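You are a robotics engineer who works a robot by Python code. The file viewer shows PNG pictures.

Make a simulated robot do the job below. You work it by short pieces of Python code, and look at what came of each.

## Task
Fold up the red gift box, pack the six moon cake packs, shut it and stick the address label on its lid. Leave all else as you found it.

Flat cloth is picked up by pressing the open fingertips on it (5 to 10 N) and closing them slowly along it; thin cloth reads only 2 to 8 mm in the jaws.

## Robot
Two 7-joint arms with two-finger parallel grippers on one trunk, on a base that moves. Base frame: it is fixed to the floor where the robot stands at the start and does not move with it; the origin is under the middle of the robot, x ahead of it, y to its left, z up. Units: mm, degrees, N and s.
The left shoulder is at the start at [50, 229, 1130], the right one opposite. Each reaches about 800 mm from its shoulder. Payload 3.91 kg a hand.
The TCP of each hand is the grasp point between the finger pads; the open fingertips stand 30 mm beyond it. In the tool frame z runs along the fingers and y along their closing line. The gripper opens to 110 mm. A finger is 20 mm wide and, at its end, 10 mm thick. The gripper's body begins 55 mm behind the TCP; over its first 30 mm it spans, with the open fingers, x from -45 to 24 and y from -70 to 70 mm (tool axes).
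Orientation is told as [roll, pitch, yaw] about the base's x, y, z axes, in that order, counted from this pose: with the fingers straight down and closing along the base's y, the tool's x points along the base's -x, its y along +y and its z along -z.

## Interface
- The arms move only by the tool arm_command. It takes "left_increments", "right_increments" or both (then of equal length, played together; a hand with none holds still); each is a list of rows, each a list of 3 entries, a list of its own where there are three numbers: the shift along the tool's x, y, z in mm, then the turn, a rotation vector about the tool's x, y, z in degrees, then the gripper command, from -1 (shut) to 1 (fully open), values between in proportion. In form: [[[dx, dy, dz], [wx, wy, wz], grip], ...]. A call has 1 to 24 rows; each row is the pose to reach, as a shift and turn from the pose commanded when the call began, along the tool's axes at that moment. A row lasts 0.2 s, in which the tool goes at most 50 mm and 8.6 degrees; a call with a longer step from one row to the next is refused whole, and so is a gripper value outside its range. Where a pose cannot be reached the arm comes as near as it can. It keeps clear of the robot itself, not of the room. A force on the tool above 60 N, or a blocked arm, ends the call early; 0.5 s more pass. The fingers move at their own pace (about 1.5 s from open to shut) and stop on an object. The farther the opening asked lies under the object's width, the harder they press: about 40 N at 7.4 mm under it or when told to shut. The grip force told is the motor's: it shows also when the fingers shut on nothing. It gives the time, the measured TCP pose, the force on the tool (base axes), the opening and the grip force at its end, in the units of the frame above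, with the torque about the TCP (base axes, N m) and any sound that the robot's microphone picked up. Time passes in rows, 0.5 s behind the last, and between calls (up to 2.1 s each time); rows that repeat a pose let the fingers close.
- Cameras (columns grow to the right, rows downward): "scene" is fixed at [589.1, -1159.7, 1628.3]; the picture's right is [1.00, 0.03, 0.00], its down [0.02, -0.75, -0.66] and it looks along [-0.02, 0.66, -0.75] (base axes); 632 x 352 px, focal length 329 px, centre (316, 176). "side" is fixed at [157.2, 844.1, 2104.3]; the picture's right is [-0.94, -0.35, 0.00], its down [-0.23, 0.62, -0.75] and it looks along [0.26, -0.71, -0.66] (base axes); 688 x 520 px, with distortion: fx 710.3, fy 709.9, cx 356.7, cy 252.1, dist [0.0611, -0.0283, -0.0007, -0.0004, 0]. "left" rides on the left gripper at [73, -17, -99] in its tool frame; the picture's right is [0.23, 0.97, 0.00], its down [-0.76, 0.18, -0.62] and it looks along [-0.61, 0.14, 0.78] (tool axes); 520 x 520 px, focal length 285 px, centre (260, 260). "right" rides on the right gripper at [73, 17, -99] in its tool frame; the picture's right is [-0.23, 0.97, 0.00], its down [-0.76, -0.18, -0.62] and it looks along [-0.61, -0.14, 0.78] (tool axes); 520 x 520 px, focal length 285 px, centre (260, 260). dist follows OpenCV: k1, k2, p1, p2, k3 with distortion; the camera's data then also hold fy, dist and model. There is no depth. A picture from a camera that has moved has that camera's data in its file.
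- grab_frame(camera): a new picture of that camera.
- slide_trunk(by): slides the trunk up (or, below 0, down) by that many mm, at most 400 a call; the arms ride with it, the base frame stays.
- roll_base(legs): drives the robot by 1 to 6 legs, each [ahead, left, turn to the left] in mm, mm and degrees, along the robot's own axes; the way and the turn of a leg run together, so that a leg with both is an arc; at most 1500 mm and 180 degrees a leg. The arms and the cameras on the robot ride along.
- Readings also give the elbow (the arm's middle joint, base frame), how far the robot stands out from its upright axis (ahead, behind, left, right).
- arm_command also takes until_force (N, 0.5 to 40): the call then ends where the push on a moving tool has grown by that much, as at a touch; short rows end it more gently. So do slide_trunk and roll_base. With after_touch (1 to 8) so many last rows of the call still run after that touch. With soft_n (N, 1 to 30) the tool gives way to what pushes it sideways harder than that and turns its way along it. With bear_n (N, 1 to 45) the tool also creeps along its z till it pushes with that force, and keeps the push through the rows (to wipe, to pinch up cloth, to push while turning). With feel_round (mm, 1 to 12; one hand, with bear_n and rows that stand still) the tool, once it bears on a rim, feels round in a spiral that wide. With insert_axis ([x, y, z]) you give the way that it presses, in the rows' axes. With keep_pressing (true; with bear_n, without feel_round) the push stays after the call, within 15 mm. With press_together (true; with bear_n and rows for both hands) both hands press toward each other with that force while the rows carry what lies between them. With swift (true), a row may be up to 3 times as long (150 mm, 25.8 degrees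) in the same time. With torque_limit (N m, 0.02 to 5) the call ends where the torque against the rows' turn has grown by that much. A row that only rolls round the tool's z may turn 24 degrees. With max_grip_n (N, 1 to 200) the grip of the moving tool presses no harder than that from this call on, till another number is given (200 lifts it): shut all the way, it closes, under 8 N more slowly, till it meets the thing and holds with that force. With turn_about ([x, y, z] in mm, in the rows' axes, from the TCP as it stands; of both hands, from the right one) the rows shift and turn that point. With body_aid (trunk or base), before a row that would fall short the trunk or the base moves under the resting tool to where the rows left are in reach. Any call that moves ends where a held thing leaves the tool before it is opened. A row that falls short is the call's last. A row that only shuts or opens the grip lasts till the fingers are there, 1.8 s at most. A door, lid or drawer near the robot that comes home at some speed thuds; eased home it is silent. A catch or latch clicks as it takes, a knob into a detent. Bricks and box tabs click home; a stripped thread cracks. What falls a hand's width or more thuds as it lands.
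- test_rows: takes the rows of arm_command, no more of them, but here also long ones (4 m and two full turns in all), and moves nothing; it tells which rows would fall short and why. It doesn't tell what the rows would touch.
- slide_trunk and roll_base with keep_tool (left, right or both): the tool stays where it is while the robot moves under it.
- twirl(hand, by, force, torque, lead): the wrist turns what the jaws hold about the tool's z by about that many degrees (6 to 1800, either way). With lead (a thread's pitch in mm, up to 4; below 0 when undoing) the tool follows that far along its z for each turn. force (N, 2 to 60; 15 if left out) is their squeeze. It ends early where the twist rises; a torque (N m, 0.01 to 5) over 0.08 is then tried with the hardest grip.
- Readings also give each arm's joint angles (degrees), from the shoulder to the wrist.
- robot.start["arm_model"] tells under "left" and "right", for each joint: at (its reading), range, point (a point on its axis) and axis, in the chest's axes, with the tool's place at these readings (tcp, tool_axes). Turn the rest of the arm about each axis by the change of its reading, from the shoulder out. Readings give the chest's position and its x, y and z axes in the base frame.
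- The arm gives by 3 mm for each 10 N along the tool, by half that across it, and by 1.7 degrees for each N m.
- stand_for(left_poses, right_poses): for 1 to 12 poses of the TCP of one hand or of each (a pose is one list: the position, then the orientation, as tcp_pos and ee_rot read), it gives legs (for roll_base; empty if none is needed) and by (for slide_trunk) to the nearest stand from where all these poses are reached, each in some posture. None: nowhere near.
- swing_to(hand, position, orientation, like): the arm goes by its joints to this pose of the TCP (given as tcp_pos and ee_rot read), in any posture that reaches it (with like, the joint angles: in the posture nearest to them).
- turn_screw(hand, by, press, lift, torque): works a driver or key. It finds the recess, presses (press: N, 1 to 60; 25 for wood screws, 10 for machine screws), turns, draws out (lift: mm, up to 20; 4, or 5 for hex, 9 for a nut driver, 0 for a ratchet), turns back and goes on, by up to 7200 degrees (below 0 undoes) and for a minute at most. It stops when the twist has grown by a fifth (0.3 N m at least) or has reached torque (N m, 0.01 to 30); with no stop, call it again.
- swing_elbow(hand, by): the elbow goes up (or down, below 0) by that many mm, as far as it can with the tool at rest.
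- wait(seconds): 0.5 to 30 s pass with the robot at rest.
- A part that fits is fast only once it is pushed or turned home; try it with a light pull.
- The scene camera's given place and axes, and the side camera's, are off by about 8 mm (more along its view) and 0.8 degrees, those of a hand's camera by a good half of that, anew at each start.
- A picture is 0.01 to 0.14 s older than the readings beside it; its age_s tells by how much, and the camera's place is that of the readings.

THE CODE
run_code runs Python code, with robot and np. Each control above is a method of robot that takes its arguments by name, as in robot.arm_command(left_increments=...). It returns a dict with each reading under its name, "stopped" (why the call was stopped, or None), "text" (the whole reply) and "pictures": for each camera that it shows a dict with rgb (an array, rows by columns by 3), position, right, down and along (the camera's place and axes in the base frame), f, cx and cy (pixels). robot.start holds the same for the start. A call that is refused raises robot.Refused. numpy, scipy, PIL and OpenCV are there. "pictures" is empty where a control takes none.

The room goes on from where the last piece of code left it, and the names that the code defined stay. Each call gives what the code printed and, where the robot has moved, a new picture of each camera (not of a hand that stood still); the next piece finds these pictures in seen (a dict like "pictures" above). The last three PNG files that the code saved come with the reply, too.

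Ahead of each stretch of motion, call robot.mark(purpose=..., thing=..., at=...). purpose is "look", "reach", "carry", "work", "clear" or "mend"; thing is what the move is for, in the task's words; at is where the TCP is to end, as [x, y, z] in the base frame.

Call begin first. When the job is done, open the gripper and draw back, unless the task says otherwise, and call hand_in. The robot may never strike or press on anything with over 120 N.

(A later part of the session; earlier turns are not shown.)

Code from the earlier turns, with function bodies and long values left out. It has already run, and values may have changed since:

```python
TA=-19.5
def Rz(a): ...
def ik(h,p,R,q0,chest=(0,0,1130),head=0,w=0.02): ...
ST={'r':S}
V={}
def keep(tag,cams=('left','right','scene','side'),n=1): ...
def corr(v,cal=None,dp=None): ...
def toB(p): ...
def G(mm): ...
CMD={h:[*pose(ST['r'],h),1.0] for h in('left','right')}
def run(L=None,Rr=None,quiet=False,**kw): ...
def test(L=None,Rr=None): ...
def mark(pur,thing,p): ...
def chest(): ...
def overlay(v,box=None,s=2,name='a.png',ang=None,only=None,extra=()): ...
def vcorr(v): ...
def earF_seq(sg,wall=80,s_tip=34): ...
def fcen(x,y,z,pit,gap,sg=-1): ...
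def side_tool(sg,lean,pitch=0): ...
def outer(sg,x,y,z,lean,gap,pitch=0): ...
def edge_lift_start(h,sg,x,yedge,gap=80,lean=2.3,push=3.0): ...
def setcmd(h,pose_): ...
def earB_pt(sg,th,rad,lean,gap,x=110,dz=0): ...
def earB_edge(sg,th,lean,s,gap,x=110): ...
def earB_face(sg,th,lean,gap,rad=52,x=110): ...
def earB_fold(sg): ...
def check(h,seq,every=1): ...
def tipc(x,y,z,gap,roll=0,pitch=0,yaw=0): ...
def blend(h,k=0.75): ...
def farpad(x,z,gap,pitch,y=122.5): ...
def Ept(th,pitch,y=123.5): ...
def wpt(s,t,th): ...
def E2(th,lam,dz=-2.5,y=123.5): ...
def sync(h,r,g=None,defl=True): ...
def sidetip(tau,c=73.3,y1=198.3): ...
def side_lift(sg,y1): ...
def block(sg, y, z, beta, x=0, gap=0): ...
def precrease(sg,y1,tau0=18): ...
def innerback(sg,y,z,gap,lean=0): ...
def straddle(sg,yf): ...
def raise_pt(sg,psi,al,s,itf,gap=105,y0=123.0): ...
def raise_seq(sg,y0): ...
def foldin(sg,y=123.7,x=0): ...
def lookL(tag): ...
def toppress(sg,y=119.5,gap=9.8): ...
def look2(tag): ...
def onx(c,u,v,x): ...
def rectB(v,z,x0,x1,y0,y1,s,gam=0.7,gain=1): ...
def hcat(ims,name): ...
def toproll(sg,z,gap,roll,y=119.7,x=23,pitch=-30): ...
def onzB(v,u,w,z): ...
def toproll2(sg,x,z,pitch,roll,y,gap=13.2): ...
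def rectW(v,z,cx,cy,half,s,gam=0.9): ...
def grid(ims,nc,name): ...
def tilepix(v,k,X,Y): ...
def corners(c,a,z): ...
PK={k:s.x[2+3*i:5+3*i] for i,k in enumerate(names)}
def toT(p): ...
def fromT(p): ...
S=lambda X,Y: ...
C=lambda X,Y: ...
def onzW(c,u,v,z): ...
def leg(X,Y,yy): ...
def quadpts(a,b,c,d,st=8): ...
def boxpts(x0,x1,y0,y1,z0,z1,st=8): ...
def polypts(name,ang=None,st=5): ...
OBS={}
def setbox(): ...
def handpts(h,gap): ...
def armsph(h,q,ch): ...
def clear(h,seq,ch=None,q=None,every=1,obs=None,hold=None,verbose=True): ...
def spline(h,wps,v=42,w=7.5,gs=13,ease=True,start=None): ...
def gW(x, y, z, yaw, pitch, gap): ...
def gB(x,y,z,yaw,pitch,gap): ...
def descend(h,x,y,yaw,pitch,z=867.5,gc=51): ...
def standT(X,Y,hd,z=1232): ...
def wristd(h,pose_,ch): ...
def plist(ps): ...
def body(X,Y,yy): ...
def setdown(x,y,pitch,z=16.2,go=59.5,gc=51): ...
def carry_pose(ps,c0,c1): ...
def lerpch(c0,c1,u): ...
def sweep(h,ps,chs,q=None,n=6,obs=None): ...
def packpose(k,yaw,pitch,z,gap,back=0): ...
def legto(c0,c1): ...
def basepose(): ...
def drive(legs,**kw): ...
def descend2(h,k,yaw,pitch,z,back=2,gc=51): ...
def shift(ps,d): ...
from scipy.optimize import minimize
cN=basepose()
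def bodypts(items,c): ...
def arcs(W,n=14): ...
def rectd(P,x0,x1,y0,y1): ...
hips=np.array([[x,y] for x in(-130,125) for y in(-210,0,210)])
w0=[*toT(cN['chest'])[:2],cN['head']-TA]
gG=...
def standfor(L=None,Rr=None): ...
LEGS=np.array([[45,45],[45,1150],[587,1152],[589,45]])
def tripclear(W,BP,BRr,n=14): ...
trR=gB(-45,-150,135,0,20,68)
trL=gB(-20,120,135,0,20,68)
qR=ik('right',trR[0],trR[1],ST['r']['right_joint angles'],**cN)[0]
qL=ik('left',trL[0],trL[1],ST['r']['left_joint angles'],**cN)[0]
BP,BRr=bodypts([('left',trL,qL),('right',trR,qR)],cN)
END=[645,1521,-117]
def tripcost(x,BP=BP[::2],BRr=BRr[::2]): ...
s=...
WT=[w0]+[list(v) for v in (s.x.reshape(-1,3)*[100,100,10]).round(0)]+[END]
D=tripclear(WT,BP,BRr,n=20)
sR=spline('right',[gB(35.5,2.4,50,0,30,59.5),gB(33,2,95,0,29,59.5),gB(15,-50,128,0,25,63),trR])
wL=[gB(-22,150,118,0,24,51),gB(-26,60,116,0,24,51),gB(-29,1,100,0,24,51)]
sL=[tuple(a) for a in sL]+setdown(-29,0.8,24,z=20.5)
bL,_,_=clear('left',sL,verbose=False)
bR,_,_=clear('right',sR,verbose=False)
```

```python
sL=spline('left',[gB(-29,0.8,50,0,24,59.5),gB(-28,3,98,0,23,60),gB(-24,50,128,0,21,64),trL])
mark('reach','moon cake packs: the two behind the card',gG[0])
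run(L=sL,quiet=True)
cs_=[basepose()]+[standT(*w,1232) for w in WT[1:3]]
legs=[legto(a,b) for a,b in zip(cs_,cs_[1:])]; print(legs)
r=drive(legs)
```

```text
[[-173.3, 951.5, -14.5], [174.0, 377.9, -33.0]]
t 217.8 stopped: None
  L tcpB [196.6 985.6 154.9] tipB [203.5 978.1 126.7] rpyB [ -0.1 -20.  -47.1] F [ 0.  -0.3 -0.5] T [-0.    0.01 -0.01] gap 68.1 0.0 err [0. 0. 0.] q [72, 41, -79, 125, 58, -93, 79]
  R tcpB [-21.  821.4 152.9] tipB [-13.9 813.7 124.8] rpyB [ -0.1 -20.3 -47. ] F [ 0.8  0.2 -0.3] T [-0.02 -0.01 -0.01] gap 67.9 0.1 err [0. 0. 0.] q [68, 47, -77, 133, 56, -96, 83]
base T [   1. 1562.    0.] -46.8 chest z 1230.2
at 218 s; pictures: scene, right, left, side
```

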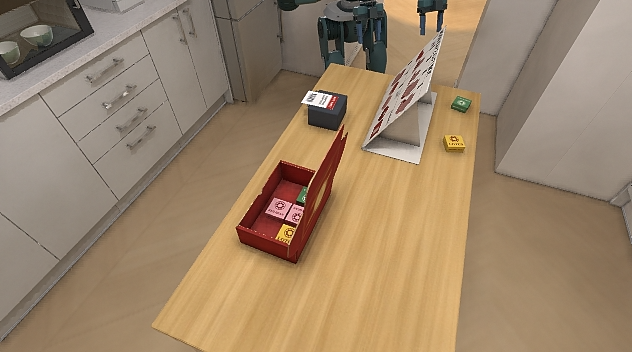

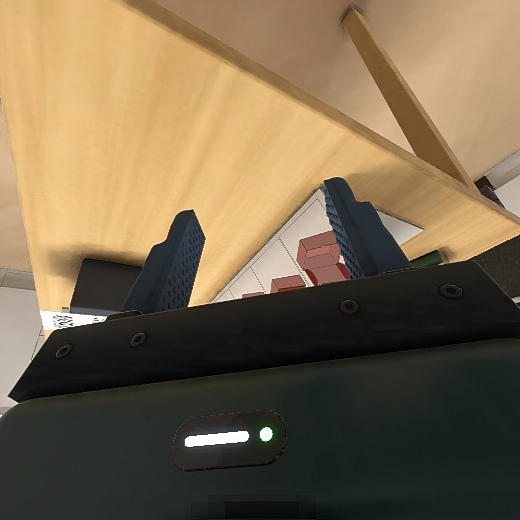

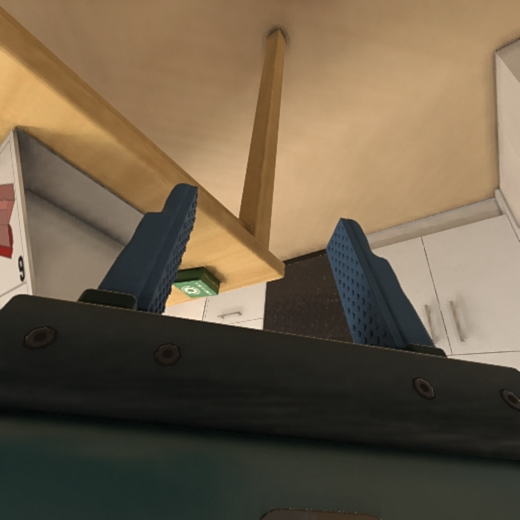

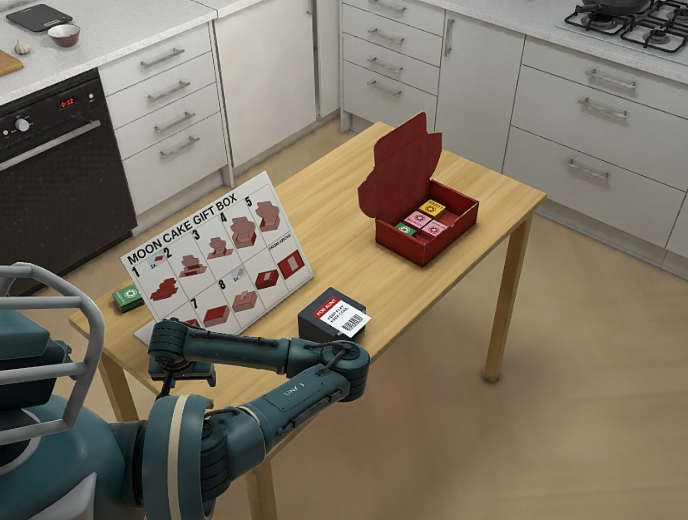

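```python
keep('AA',('scene','side'),n=8); keep('AA',('left','right'))
c=corr(V['AAleft']); cab=toT(onzW(c,496,52,0)); print('cab',cab.round(0),'leg',toT(onzW(c,277,36,0)).round(0),toT(onzW(corr(V['AAright']),352,15,0)).round(0),'table corner',toT(onzW(c,284,278,851)).round(0))
print('cab clearance',np.hypot(*(cab[:2]-END[:2]))-295)
if np.hypot(*(cab[:2]-END[:2]))-295>40:
    r=drive([legto(basepose(),standT(*END,1232))])
```

```text
cab [ 994. 1696.    0.] leg [ 582. 1156.    0.] [ 588. 1154.    0.] table corner [ 626. 1193.  851.]
cab clearance 95.18664640233533
t 224.1 stopped: None
  L tcpB [391.7 741.4 154.1] tipB [386.9 732.4 125.9] rpyB [  -0.1  -19.9 -117.6] F [-0.3 -0.4  0.4] T [-0.03 -0.   -0.02] gap 68.1 0.0 err [0. 0. 0.] q [72, 41, -79, 125, 58, -93, 79]
  R tcpB [162.8 890.7 153.7] tipB [158.  881.5 125.5] rpyB [   0.   -20.2 -117.6] F [-0.5 -1.   0.8] T [ 0.   -0.01 -0.02] gap 67.9 0.2 err [0. 0. 0.] q [68, 47, -77, 133, 56, -96, 83]
  >> cut short: leg 1
base T [ 640. 1520.    0.] -117.4 chest z 1230.5
at 224 s; pictures: scene, right, left, side
```

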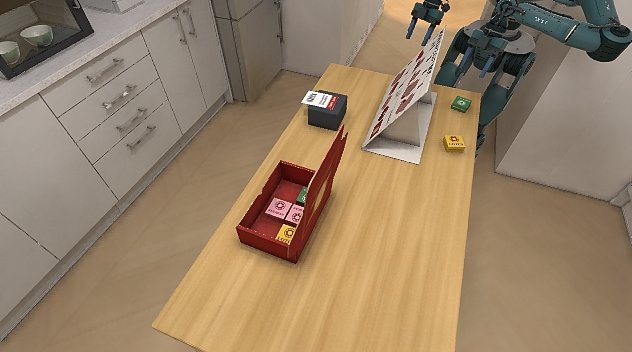

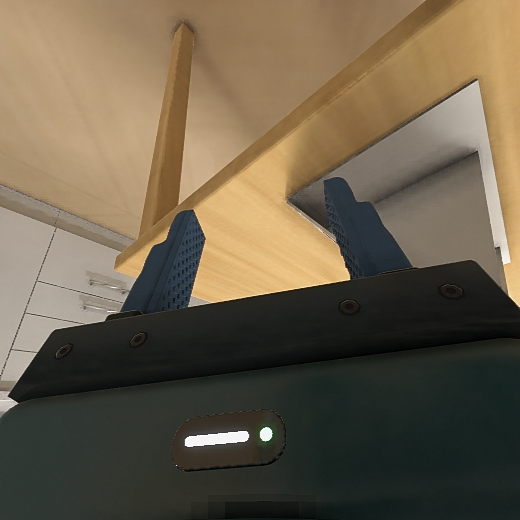

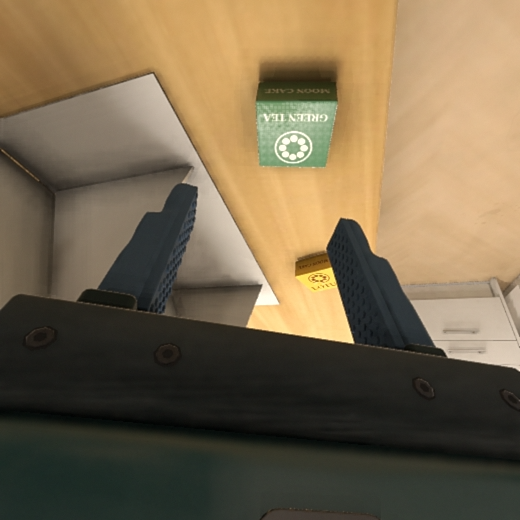

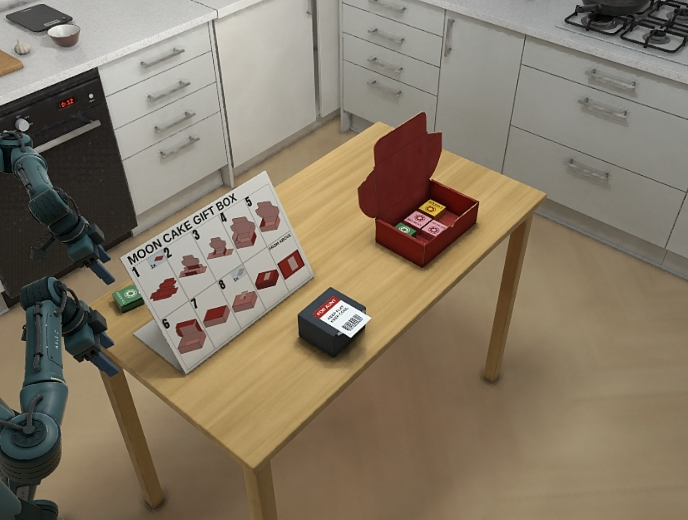

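```python
print(r['text'])
def gT(X,Y,z,yaw,pitch,gap): return gW(*fromT([X,Y,z]),TA+yaw,pitch,gap)
yY=PK['Y2'][2]-180; yG=PK['G2'][2]-90
hY=packpose('Y2',yY,20,925,72,8); hG=packpose('G2',yG,20,925,72,8)
for h in('left','right'): print(h,toT(CMD[h][0]+CMD[h][1]@[0,0,20]).round(0))
sL=spline('left',[gT(585,985,985,-135,20,70),gT(575,870,958,-154,20,72),hY],v=34)
sR=spline('right',[gT(440,1225,986,-112,20,70),gT(535,1165,975,-106,20,72),gT(556,1095,950,-104,20,72),hG],v=34)
print(len(sL),len(sR))
_,_,oL=clear('left',sL+[packpose('Y2',yY,20,871,72,2)],every=2); _,_,oR=clear('right',sR+[packpose('G2',yG,20,871,72,2)],every=2)
def mutual(sL,sR,ch=None,qL=None,qR=None):
    ch=ch or chest(); n=max(len(sL),len(sR)); sL=list(sL)+[sL[-1]]*(n-len(sL)); sR=list(sR)+[sR[-1]]*(n-len(sR))
    qL=ST['r']['left_joint angles'] if qL is None else qL; qR=ST['r']['right_joint angles'] if qR is None else qR; out=[]
    for a,b in zip(sL,sR):
        qL=ik('left',a[0],a[1],qL,**ch)[0]; qR=ik('right',b[0],b[1],qR,**ch)[0]; A=[]
        for h,ps,q in(('left',a,qL),('right',b,qR)):
            C_,r_=armsph(h,q,ch); H=(handpts(h,(ps[2]+1)*55)@ps[1].T+ps[0])[::3]; A.append((np.vstack([C_,H]),np.r_[r_,np.zeros(len(H))]))
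        d=np.linalg.norm(A[0][0][:,None]-A[1][0][None],axis=2)-A[0][1][:,None]-A[1][1][None]; out.append(round(d.min()))
    print('mutual',out)
mutual(sL,sR); t=test(L=sL+[packpose('Y2',yY,20,871,72,2)],Rr=sR+[packpose('G2',yG,20,871,72,2)])
```

```text
time_s: 224.1
left_tcp_pos: [1115.6, -84.3, 1007.1]
left_ee_rot: [-0.1, -19.9, -138.0]
left_force: [-0.4, -0.3, 0.4]
left_ft_torque: [-0.03, 0.01, -0.02]
left_finger_gap: 68.1
left_finger_force: 0.0
left_joint angles: [71.5, 41.0, -79.4, 124.9, 57.9, -92.8, 79.0]
left_elbow: [1408.8, -214.4, 1155.1]
right_tcp_pos: [953.1, 135.4, 1006.7]
right_ee_rot: [0.0, -20.2, -138.0]
right_force: [-0.8, -0.8, 0.8]
right_ft_torque: [0.0, -0.01, -0.02]
right_finger_gap: 67.9
right_finger_force: 0.2
right_joint angles: [68.1, 46.6, -77.3, 133.0, 56.5, -95.5, 82.8]
right_elbow: [838.0, 429.2, 1148.9]
trunk travel left (down, up): [-451.0, 52.0]
robot x, y, heading: [1331.1, 284.1, -136.9]
stands out: [434.0, 295.0, 481.0, 505.0]
chest position: [1330.0, 287.2, 1230.5]
chest axes: [[-0.7285, -0.6851, 0.0004], [0.6851, -0.7285, 0.0001], [0.0002, 0.0004, 1.0]]
cut short: leg 1
left [ 557. 1095.  988.]
right [ 330. 1248.  988.]
10 11
0 [393. 715. 126.] 68 [ 72.  44. -79. 124.  59. -90.  73.] 0.0 {}
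2 [409. 654. 124.] 69 [ 72.  50. -77. 115.  64. -81.  51.] 0.0 {}
4 [419. 593. 119.] 71 [ 72.  51. -76. 102.  70. -74.  28.] 0.0 {}
6 [412. 532. 104.] 72 [ 72.  46. -75.  83.  76. -71.   3.] 0.0 {}
8 [398. 480.  74.] 72 [ 72.  36. -74.  60.  81. -68. -19.] 0.0 {}
10 [387. 468.   9.] 72 [ 68.  28. -74.  45.  82. -62. -30.] 0.0 {'table': 7}
left min {'card': (66, 10), 'table': (7, 10)} ikerr 0
0 [178. 880. 125.] 68 [ 68.  43. -78. 133.  56. -97.  85.] 0.0 {}
2 [245. 868. 124.] 70 [  68.   29.  -80.  131.   54. -102.   90.] 0.0 {}
4 [309. 845. 121.] 71 [  69.   16.  -82.  123.   53. -104.   92.] 0.0 {}
6 [363. 806. 113.] 72 [  69.    5.  -84.  111.   52. -101.   88.] 0.0 {}
8 [383. 745.  94.] 72 [ 70.  -2. -85.  95.  50. -93.  79.] 0.0 {}
10 [388. 707.  63.] 72 [ 68.  -6. -87.  82.  48. -87.  74.] 0.0 {}
11 [387. 701.   9.] 72 [ 64.  -7. -90.  76.  45. -80.  72.] 0.0 {'table': 7}
right min {'card': (45, 11), 'card_arm': (52, 11), 'table': (7, 11)} ikerr 0
mutual [130, 129, 133, 140, 151, 154, 154, 151, 143, 122, 118]
every row is in reach
at 224 s; pictures: scene, side
```

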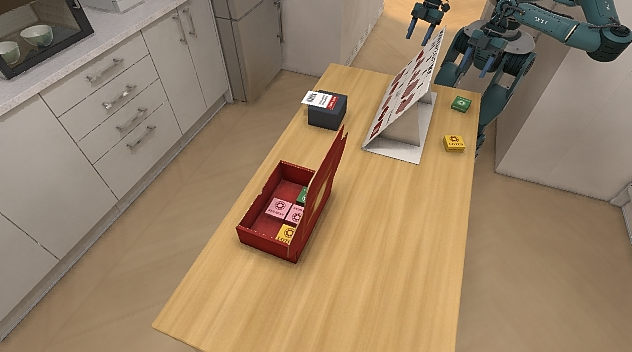

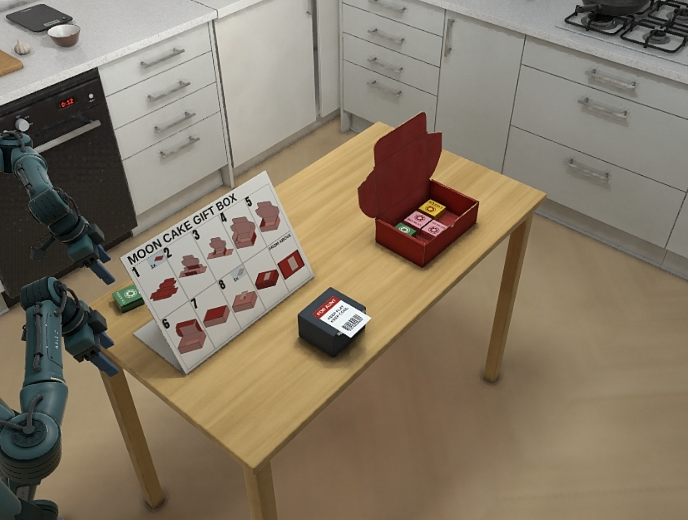

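```python
mark('reach','moon cake packs: the two behind the card',hG[0])
r=run(L=sL,Rr=sR)
keep('AB',n=2)
grid([rectW('ABleft',876.5,*PK['Y2'][:2],60,5),rectW('ABright',876.5,*PK['G2'][:2],60,5)],2,'a.png')
print(toT(r['right_elbow']).round(0))
```

```text
t 226.7 stopped: None
  L tcpB [401.5 472.9  90.6] tipB [392.  469.2  62.4] rpyB [   0.1  -20.  -158.8] F [ 0.4  0.8 -0.1] T [-0.01  0.01  0.01] gap 72.2 0.1 err [-0.9 -0.9 -0.2] q [72, 32, -75, 53, 83, -67, -25]
  R tcpB [389.7 717.   91.3] tipB [387.3 707.1  63.1] rpyB [  -0.3  -19.8 -102.9] F [ 0.6  0.2 -0.1] T [0.03 0.02 0.  ] gap 71.9 0.2 err [-0.9  0.4  0.5] q [69, -5, -88, 82, 50, -86, 74]
  >> left joints allow a turn about the tool's z of: [140.0, -200.0] | right joints allow a turn about the tool's z of: [130.0, -260.0]
[ 324. 1307. 1122.]
at 227 s; pictures: scene, right, left, side, a.png
```

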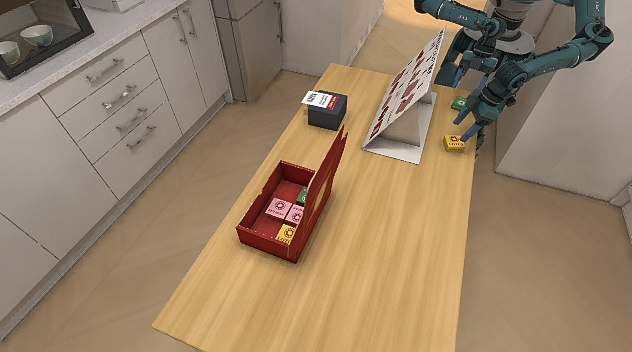

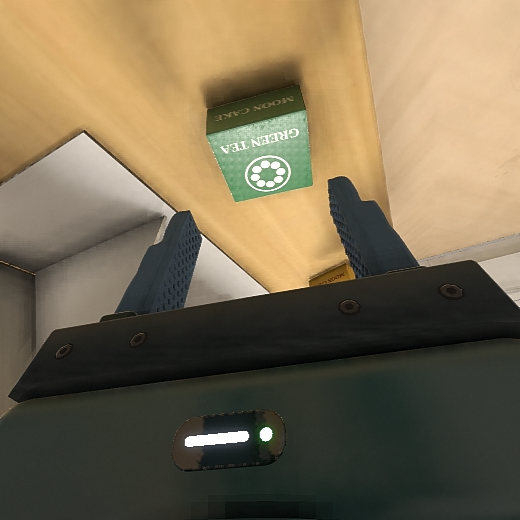

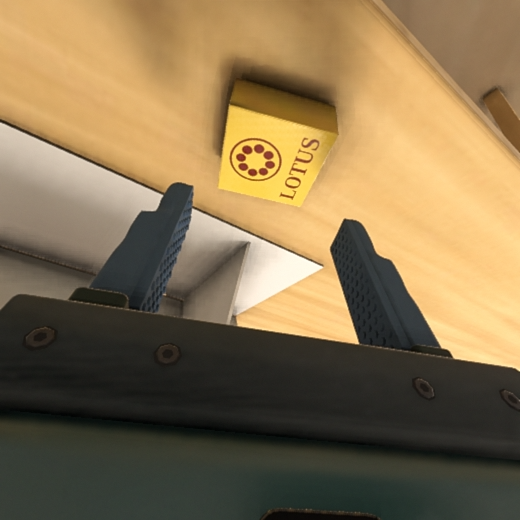

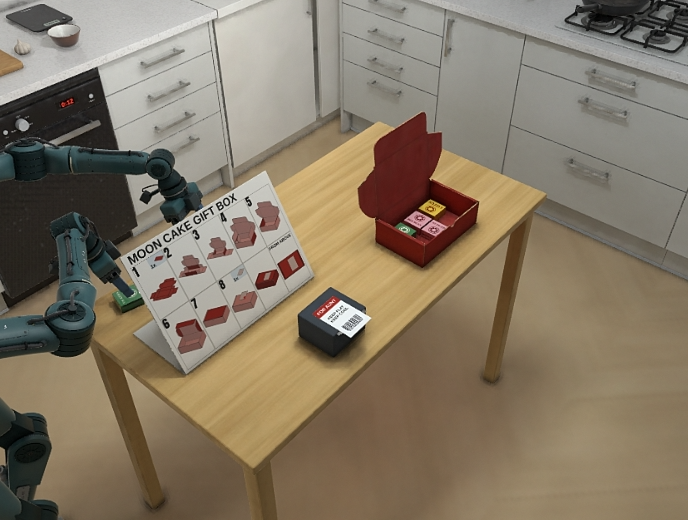

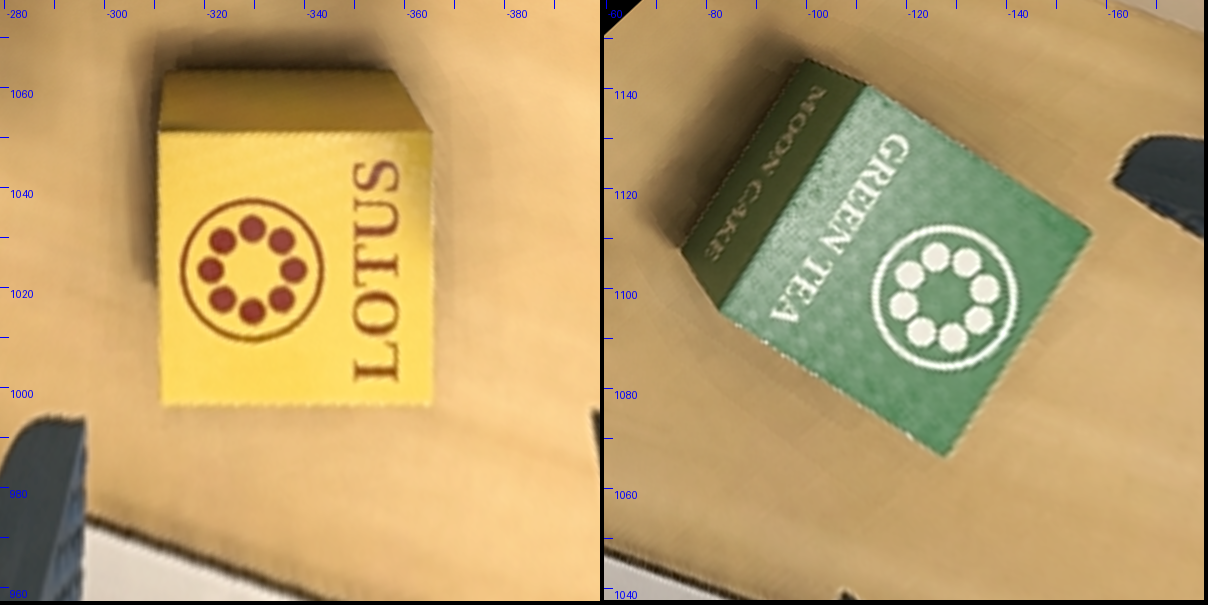

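```python
PK['Y2']=np.array([1025.0,-338.4,0.3]); PK['G2']=np.array([1104.0,-119.3,-33.0])
blend('left',0.6); blend('right',0.6)
yY=PK['Y2'][2]-180; yG=PK['G2'][2]-90
sL=descend2('left','Y2',yY,20,871.5); sR=descend2('right','G2',yG,20,871.5)
mark('reach','moon cake packs: the two behind the card',sR[-1][0])
r=run(L=sL,Rr=sR)
cE=basepose()
tL=carry_pose((trL[0],trL[1],G(51)),cN,cE); tR=carry_pose((trR[0],trR[1],G(51)),cN,cE)
uL=spline('left',[shift(CMD['left'],[0,0,30]),gT(575,870,958,-152,20,51),gT(585,985,985,-135,20,51),tL],v=34)
uR=spline('right',[shift(CMD['right'],[0,0,30]),gT(558,1098,950,-104,20,51),gT(535,1165,975,-106,20,51),gT(440,1225,986,-112,20,51),tR],v=36)
bL,_,_=clear('left',uL,verbose=False); bR,_,_=clear('right',uR,verbose=False); print(len(uL),len(uR),{k:v for k,v in bL.items() if v[0]<70},{k:v for k,v in bR.items() if v[0]<70}); mutual(uL,uR)
if 53<r['left_finger_gap']<57 and 53<r['right_finger_gap']<57:
    mark('carry','moon cake packs: the last two to the red gift box',gB(-29,-69.5,20.5,0,20,51)[0])
    r=run(L=uL,Rr=uR)
```

```text
t 229.0 stopped: None
  L tcpB [402.8 473.3  37.3] tipB [393.3 469.6   9.1] rpyB [   0.1  -19.9 -159.5] F [0.2 0.4 0.9] T [0.02 0.03 0.03] gap 55.2 22.0 err [-0.9 -1.5  0. ] q [68, 29, -74, 48, 82, -62, -29]
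  R tcpB [395.4 712.3  36.1] tipB [393.  702.3   7.9] rpyB [  -0.3  -20.  -102.5] F [-0.7  0.3 -0.5] T [ 0.03 -0.02  0.  ] gap 55.3 21.1 err [ 0.4 -0.9 -1.2] q [65, -7, -92, 76, 46, -80, 74]
  >> left joints allow a turn about the tool's z of: [140.0, -200.0] | right joints allow a turn about the tool's z of: [130.0, -260.0]
11 12 {'table': (28, 0)} {'card': (54, 0), 'card_arm': (53, 1), 'table': (29, 0)}
mutual [113, 115, 117, 119, 121, 122, 118, 106, 98, 96, 114, 130]
t 231.8 stopped: None
  L tcpB [389.4 740.2 150.1] tipB [384.5 731.1 121.9] rpyB [  -0.1  -20.1 -118. ] F [ 0.1  0.1 -0.6] T [-0.01  0.04  0.02] gap 55.2 22.3 err [ 0.3 -1.7 -0.4] q [71, 41, -80, 125, 57, -92, 79]
  R tcpB [161.6 888.9 149.2] tipB [157.  879.8 121. ] rpyB [   0.3  -19.9 -118. ] F [-0.4 -0.6 -0.8] T [ 0.01 -0.03 -0.04] gap 55.3 20.8 err [-0.5 -1.4 -1.3] q [68, 47, -79, 133, 56, -94, 83]
  >> left joints allow a turn about the tool's z of: [270.0, -110.0] | right joints allow a turn about the tool's z of: [100.0, -280.0]
at 232 s; pictures: scene, right, left, side
```

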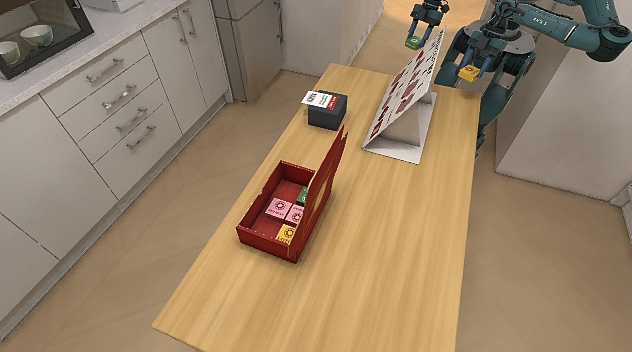

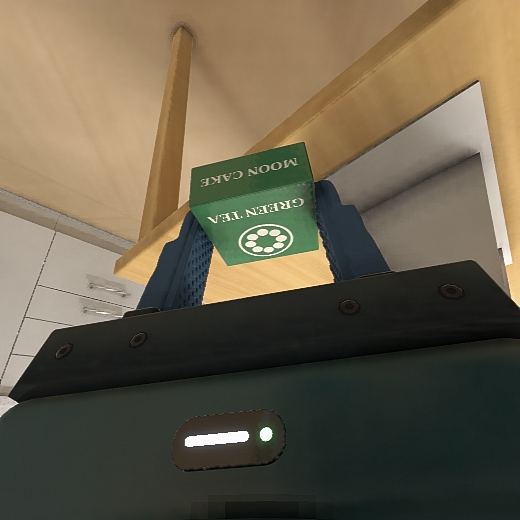

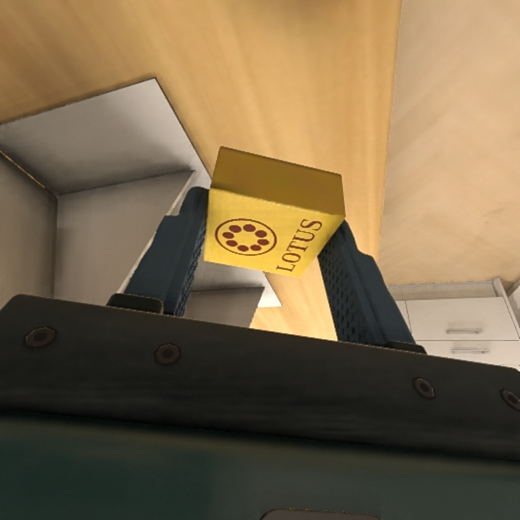

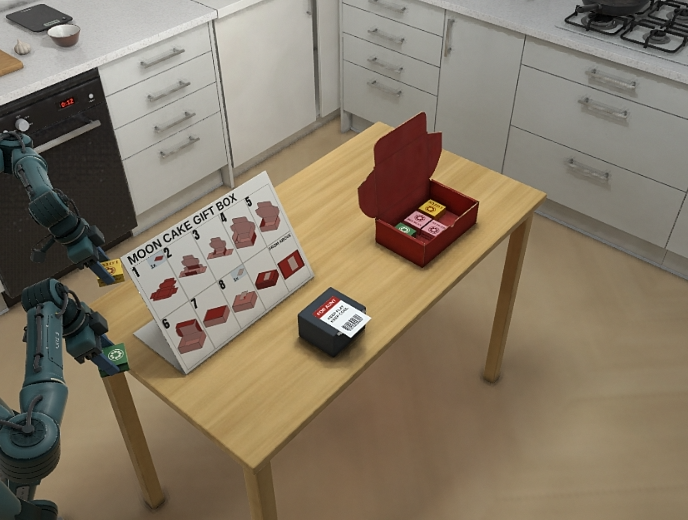

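```python
cur=basepose(); wc=[*toT(cur['chest'])[:2],cur['head']-TA]
WB=[wc,WT[2],[-350,1326,-14],[-330,366,-0.9]]
BP2,BR2=bodypts([('left',tuple(CMD['left']),ST['r']['left_joint angles']),('right',tuple(CMD['right']),ST['r']['right_joint angles'])],cur)
D=tripclear(WB,BP2,BR2,n=20); print({k:(round(v.min()),int(v.argmin())) for k,v in D.items()})
cs_=[cur]+[standT(*w,1232) for w in WB[1:]]
legs=[legto(a,b) for a,b in zip(cs_,cs_[1:])]; print(legs)
if min(v.min() for v in D.values())>35:
    r=drive(legs)
    for h in('left','right'): CMD[h][2]=G(51)
```

```text
{'card': (61, 2), 'lid': (143, 59), 'disp': (43, 51), 'walls': (40, 58), 'leg': (47, 0), 'cab': (83, 0), 'hip': (150, 21), 'cab_arm': (250, 11)}
[[-135.4, -670.2, 70.3], [-185.4, -384.6, 33.0], [144.6, -951.4, 13.1]]
t 249.7 stopped: None
  L tcpB [-74.9 119.3 149. ] tipB [-64.5 118.9 120.8] rpyB [ -0.1 -20.1  -2.1] F [ 0.1  1.2 -1.1] T [ 0.04 -0.01 -0.01] gap 55.2 22.2 err [0. 0. 0.] q [71, 41, -80, 125, 57, -92, 79]
  R tcpB [-106.9 -151.4  149.8] tipB [ -96.7 -151.5  121.6] rpyB [  0.3 -19.9  -1.8] F [ 0.5 -0.4 -0.7] T [-0.02  0.02 -0.01] gap 55.3 21.1 err [0. 0. 0.] q [68, 47, -79, 133, 56, -94, 83]
  >> cut short: leg 1
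base T [-331.  377.    0.] -1.1 chest z 1232.4
at 250 s; pictures: scene, right, left, side
```

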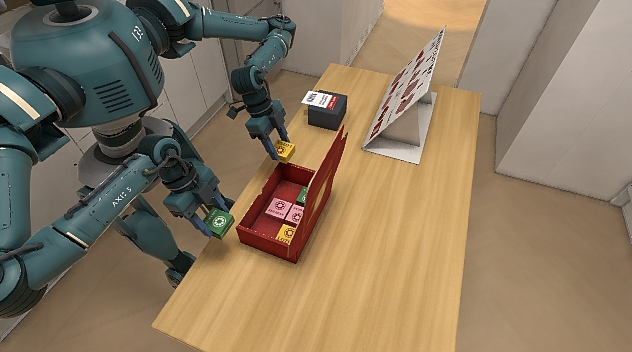

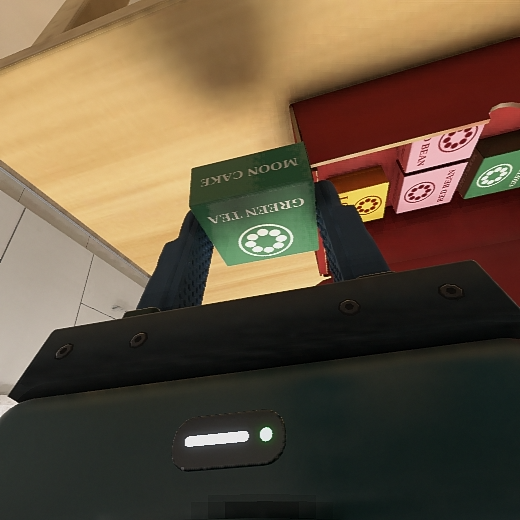

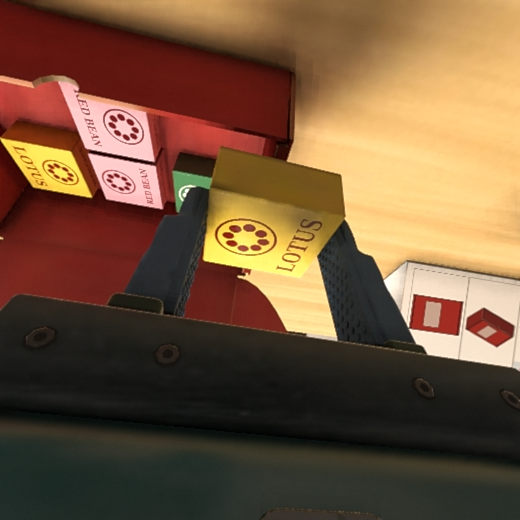

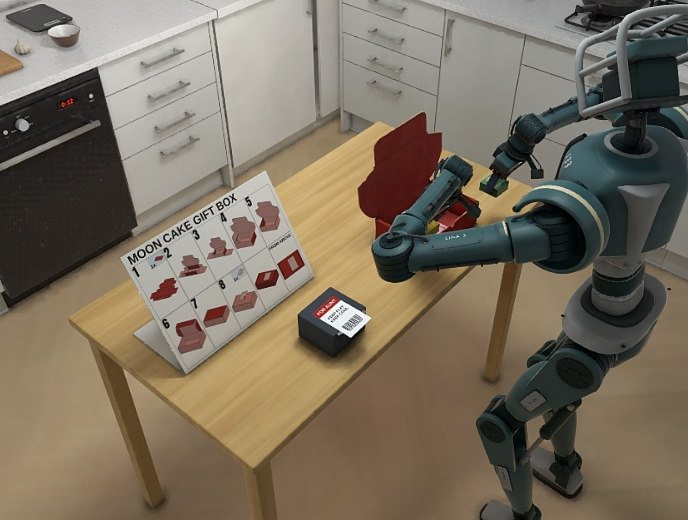

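```python
keep('AC',('left',),n=6)
mark('carry','moon cake pack (green): set it in the box, front right',gB(-29,-68,20.5,0,20,51)[0])
sR=spline('right',[gB(-55,-100,122,0,20,51),gB(-29,-68,100,0,20,51)])
sL=spline('left',[gB(-38,112,122,0,20,51)],v=12)
r=run(L=sL,Rr=sR)
keep('AD',('left','right'),n=2)
grid([rectB('ADright',26,-70,75,-125,45,4.5,0.65),rectB('ADleft',26,-70,75,-45,125,4.5,0.65),rectB('ADright',74.5,-90,40,-135,35,4.5,0.65),rectB('ADleft',74.5,-90,40,-35,135,4.5,0.65)],2,'a.png')
```

```text
t 251.0 stopped: None
  L tcpB [-44.9 112.4 143. ] tipB [-34.6 112.4 114.8] rpyB [  0.  -20.   -0.2] F [-0.3 -0.1 -0.6] T [0.02 0.01 0.  ] gap 55.2 22.1 err [-0.   0.4  2.2] q [71, 38, -80, 117, 56, -91, 77]
  R tcpB [-36.7 -67.3 117.7] tipB [-26.4 -67.4  89.5] rpyB [ -0.2 -20.   -0.2] F [-0.5 -0.7 -0.7] T [-0.01  0.03  0.03] gap 55.3 21.0 err [-0.8  0.7 -1.1] q [68, 28, -81, 110, 52, -91, 79]
  >> left joints allow a turn about the tool's z of: [260.0, -120.0] | right joints allow a turn about the tool's z of: [130.0, -270.0]
at 251 s; pictures: scene, right, left, side, a.png
```

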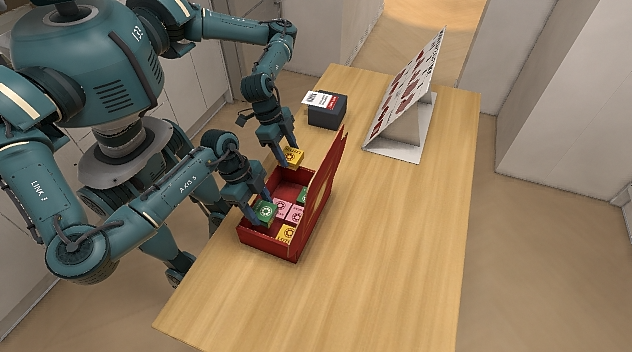

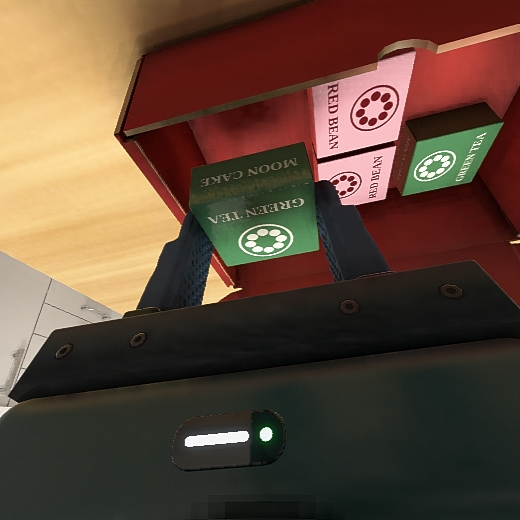

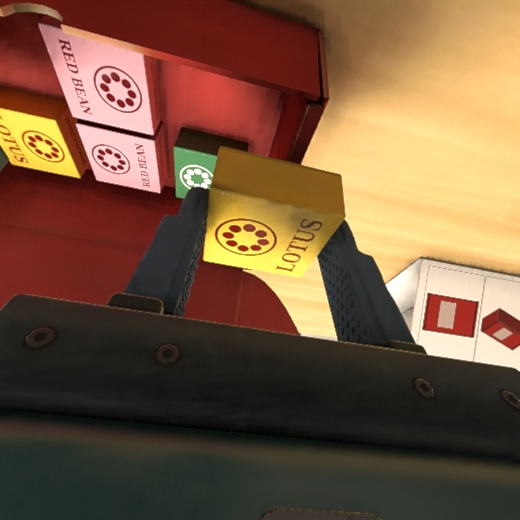

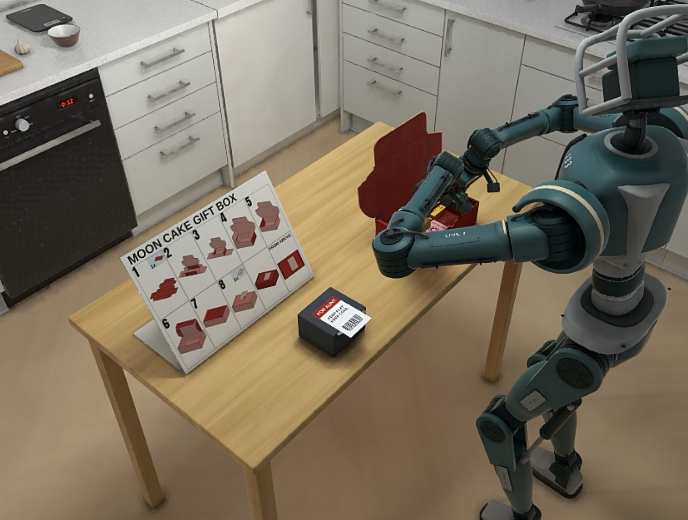

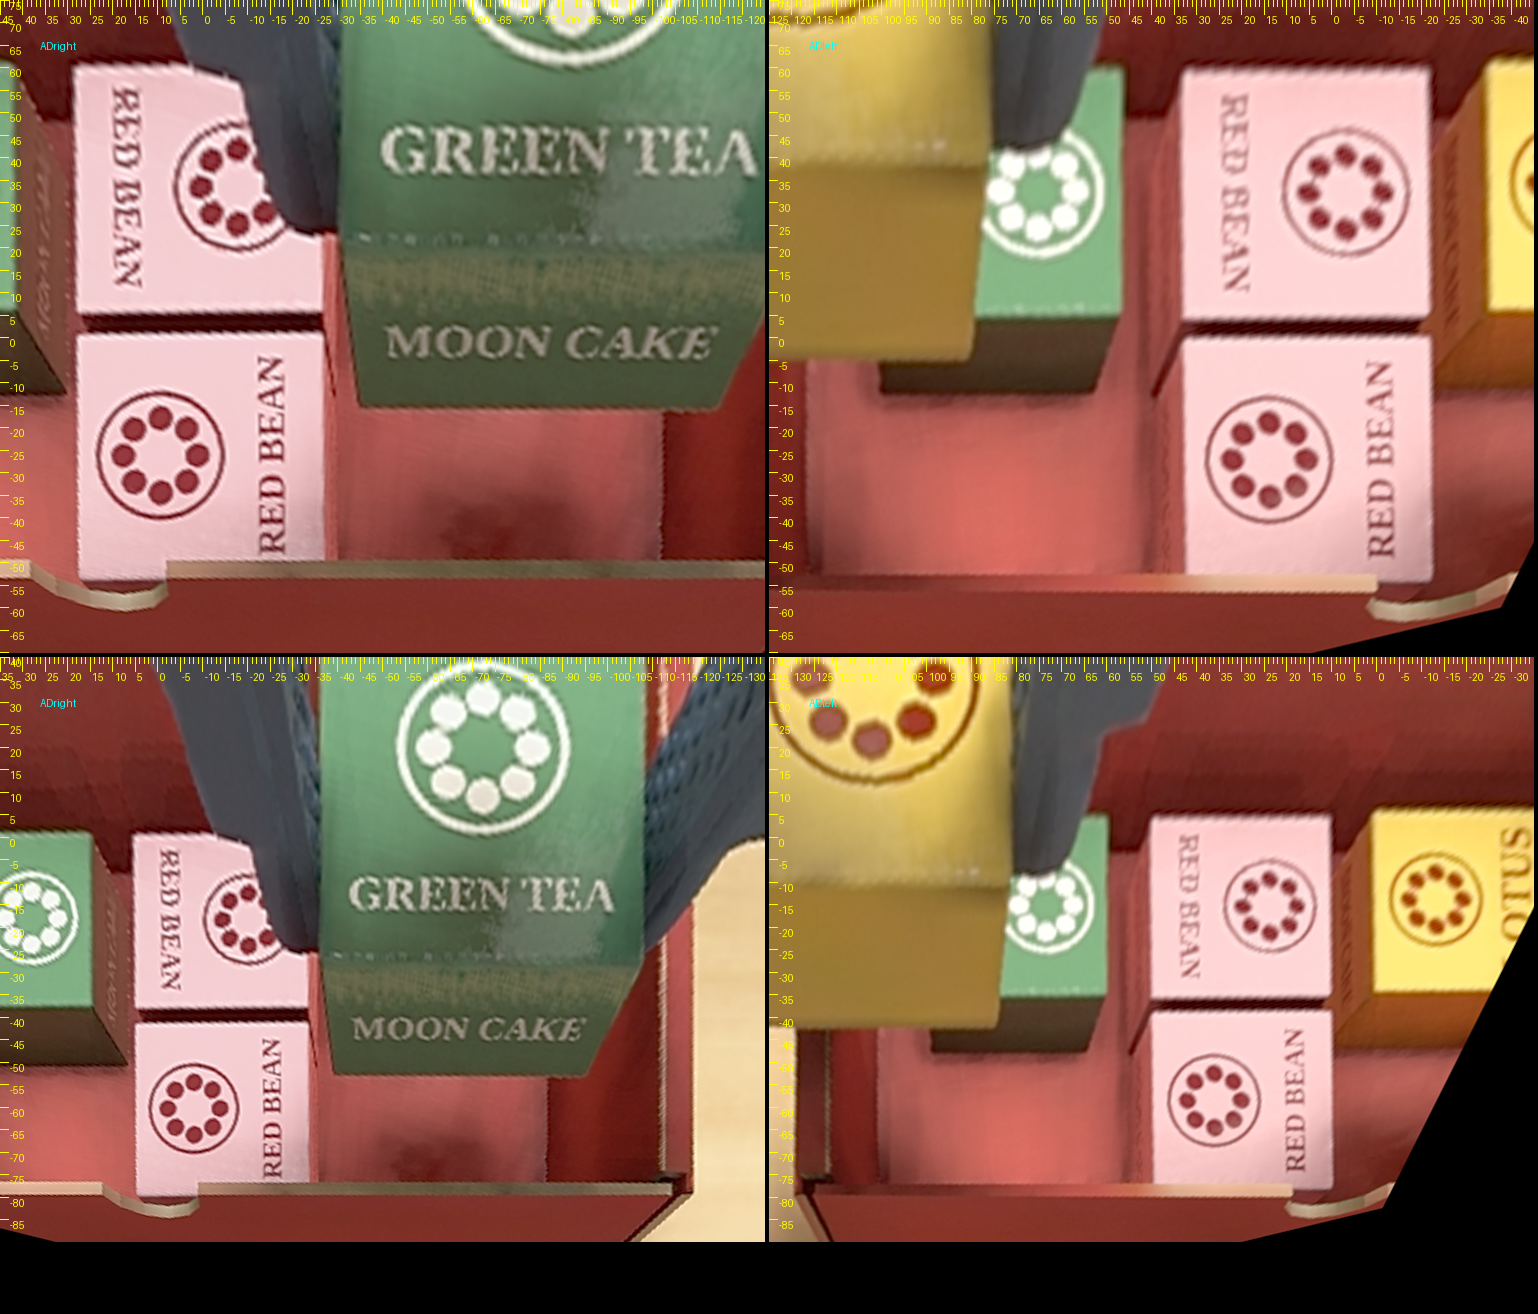

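```python
sR=setdown(-28.5,-68.2,20,z=20.5,go=58.8)
r=run(Rr=sR)
keep('AE',('scene','side'),n=4)
overlay('AAscene',(225,115,355,275),7,'a.png',only=['floor','front','back','lid','tuck','dustL','dustR','outR','outL'])
overlay('AAside',(350,100,490,280),7,'b.png',only=['floor','front','back','lid','tuck','dustL','dustR','outR','outL'])
```

```text
t 252.6 stopped: None
  L tcpB [-44.8 112.1 142.8] tipB [-34.5 112.1 114.6] rpyB [ -0.1 -20.    0.2] F [-0.3 -0.6 -0.2] T [0.04 0.   0.  ] gap 55.2 22.2 err [0.1 0.1 2. ] q [71, 38, -80, 117, 56, -91, 77]
  R tcpB [-34.8 -66.7  39. ] tipB [-24.5 -66.8  10.8] rpyB [ -0.2 -20.1  -0.1] F [-0.2 -0.2 -0.6] T [0.01 0.   0.01] gap 59.2 0.1 err [ 0.6  1.5 -0.3] q [61, 27, -87, 104, 43, -82, 79]
  >> right joints allow a turn about the tool's z of: [140.0, -280.0]
at 253 s; pictures: scene, right, side, a.png, b.png
```

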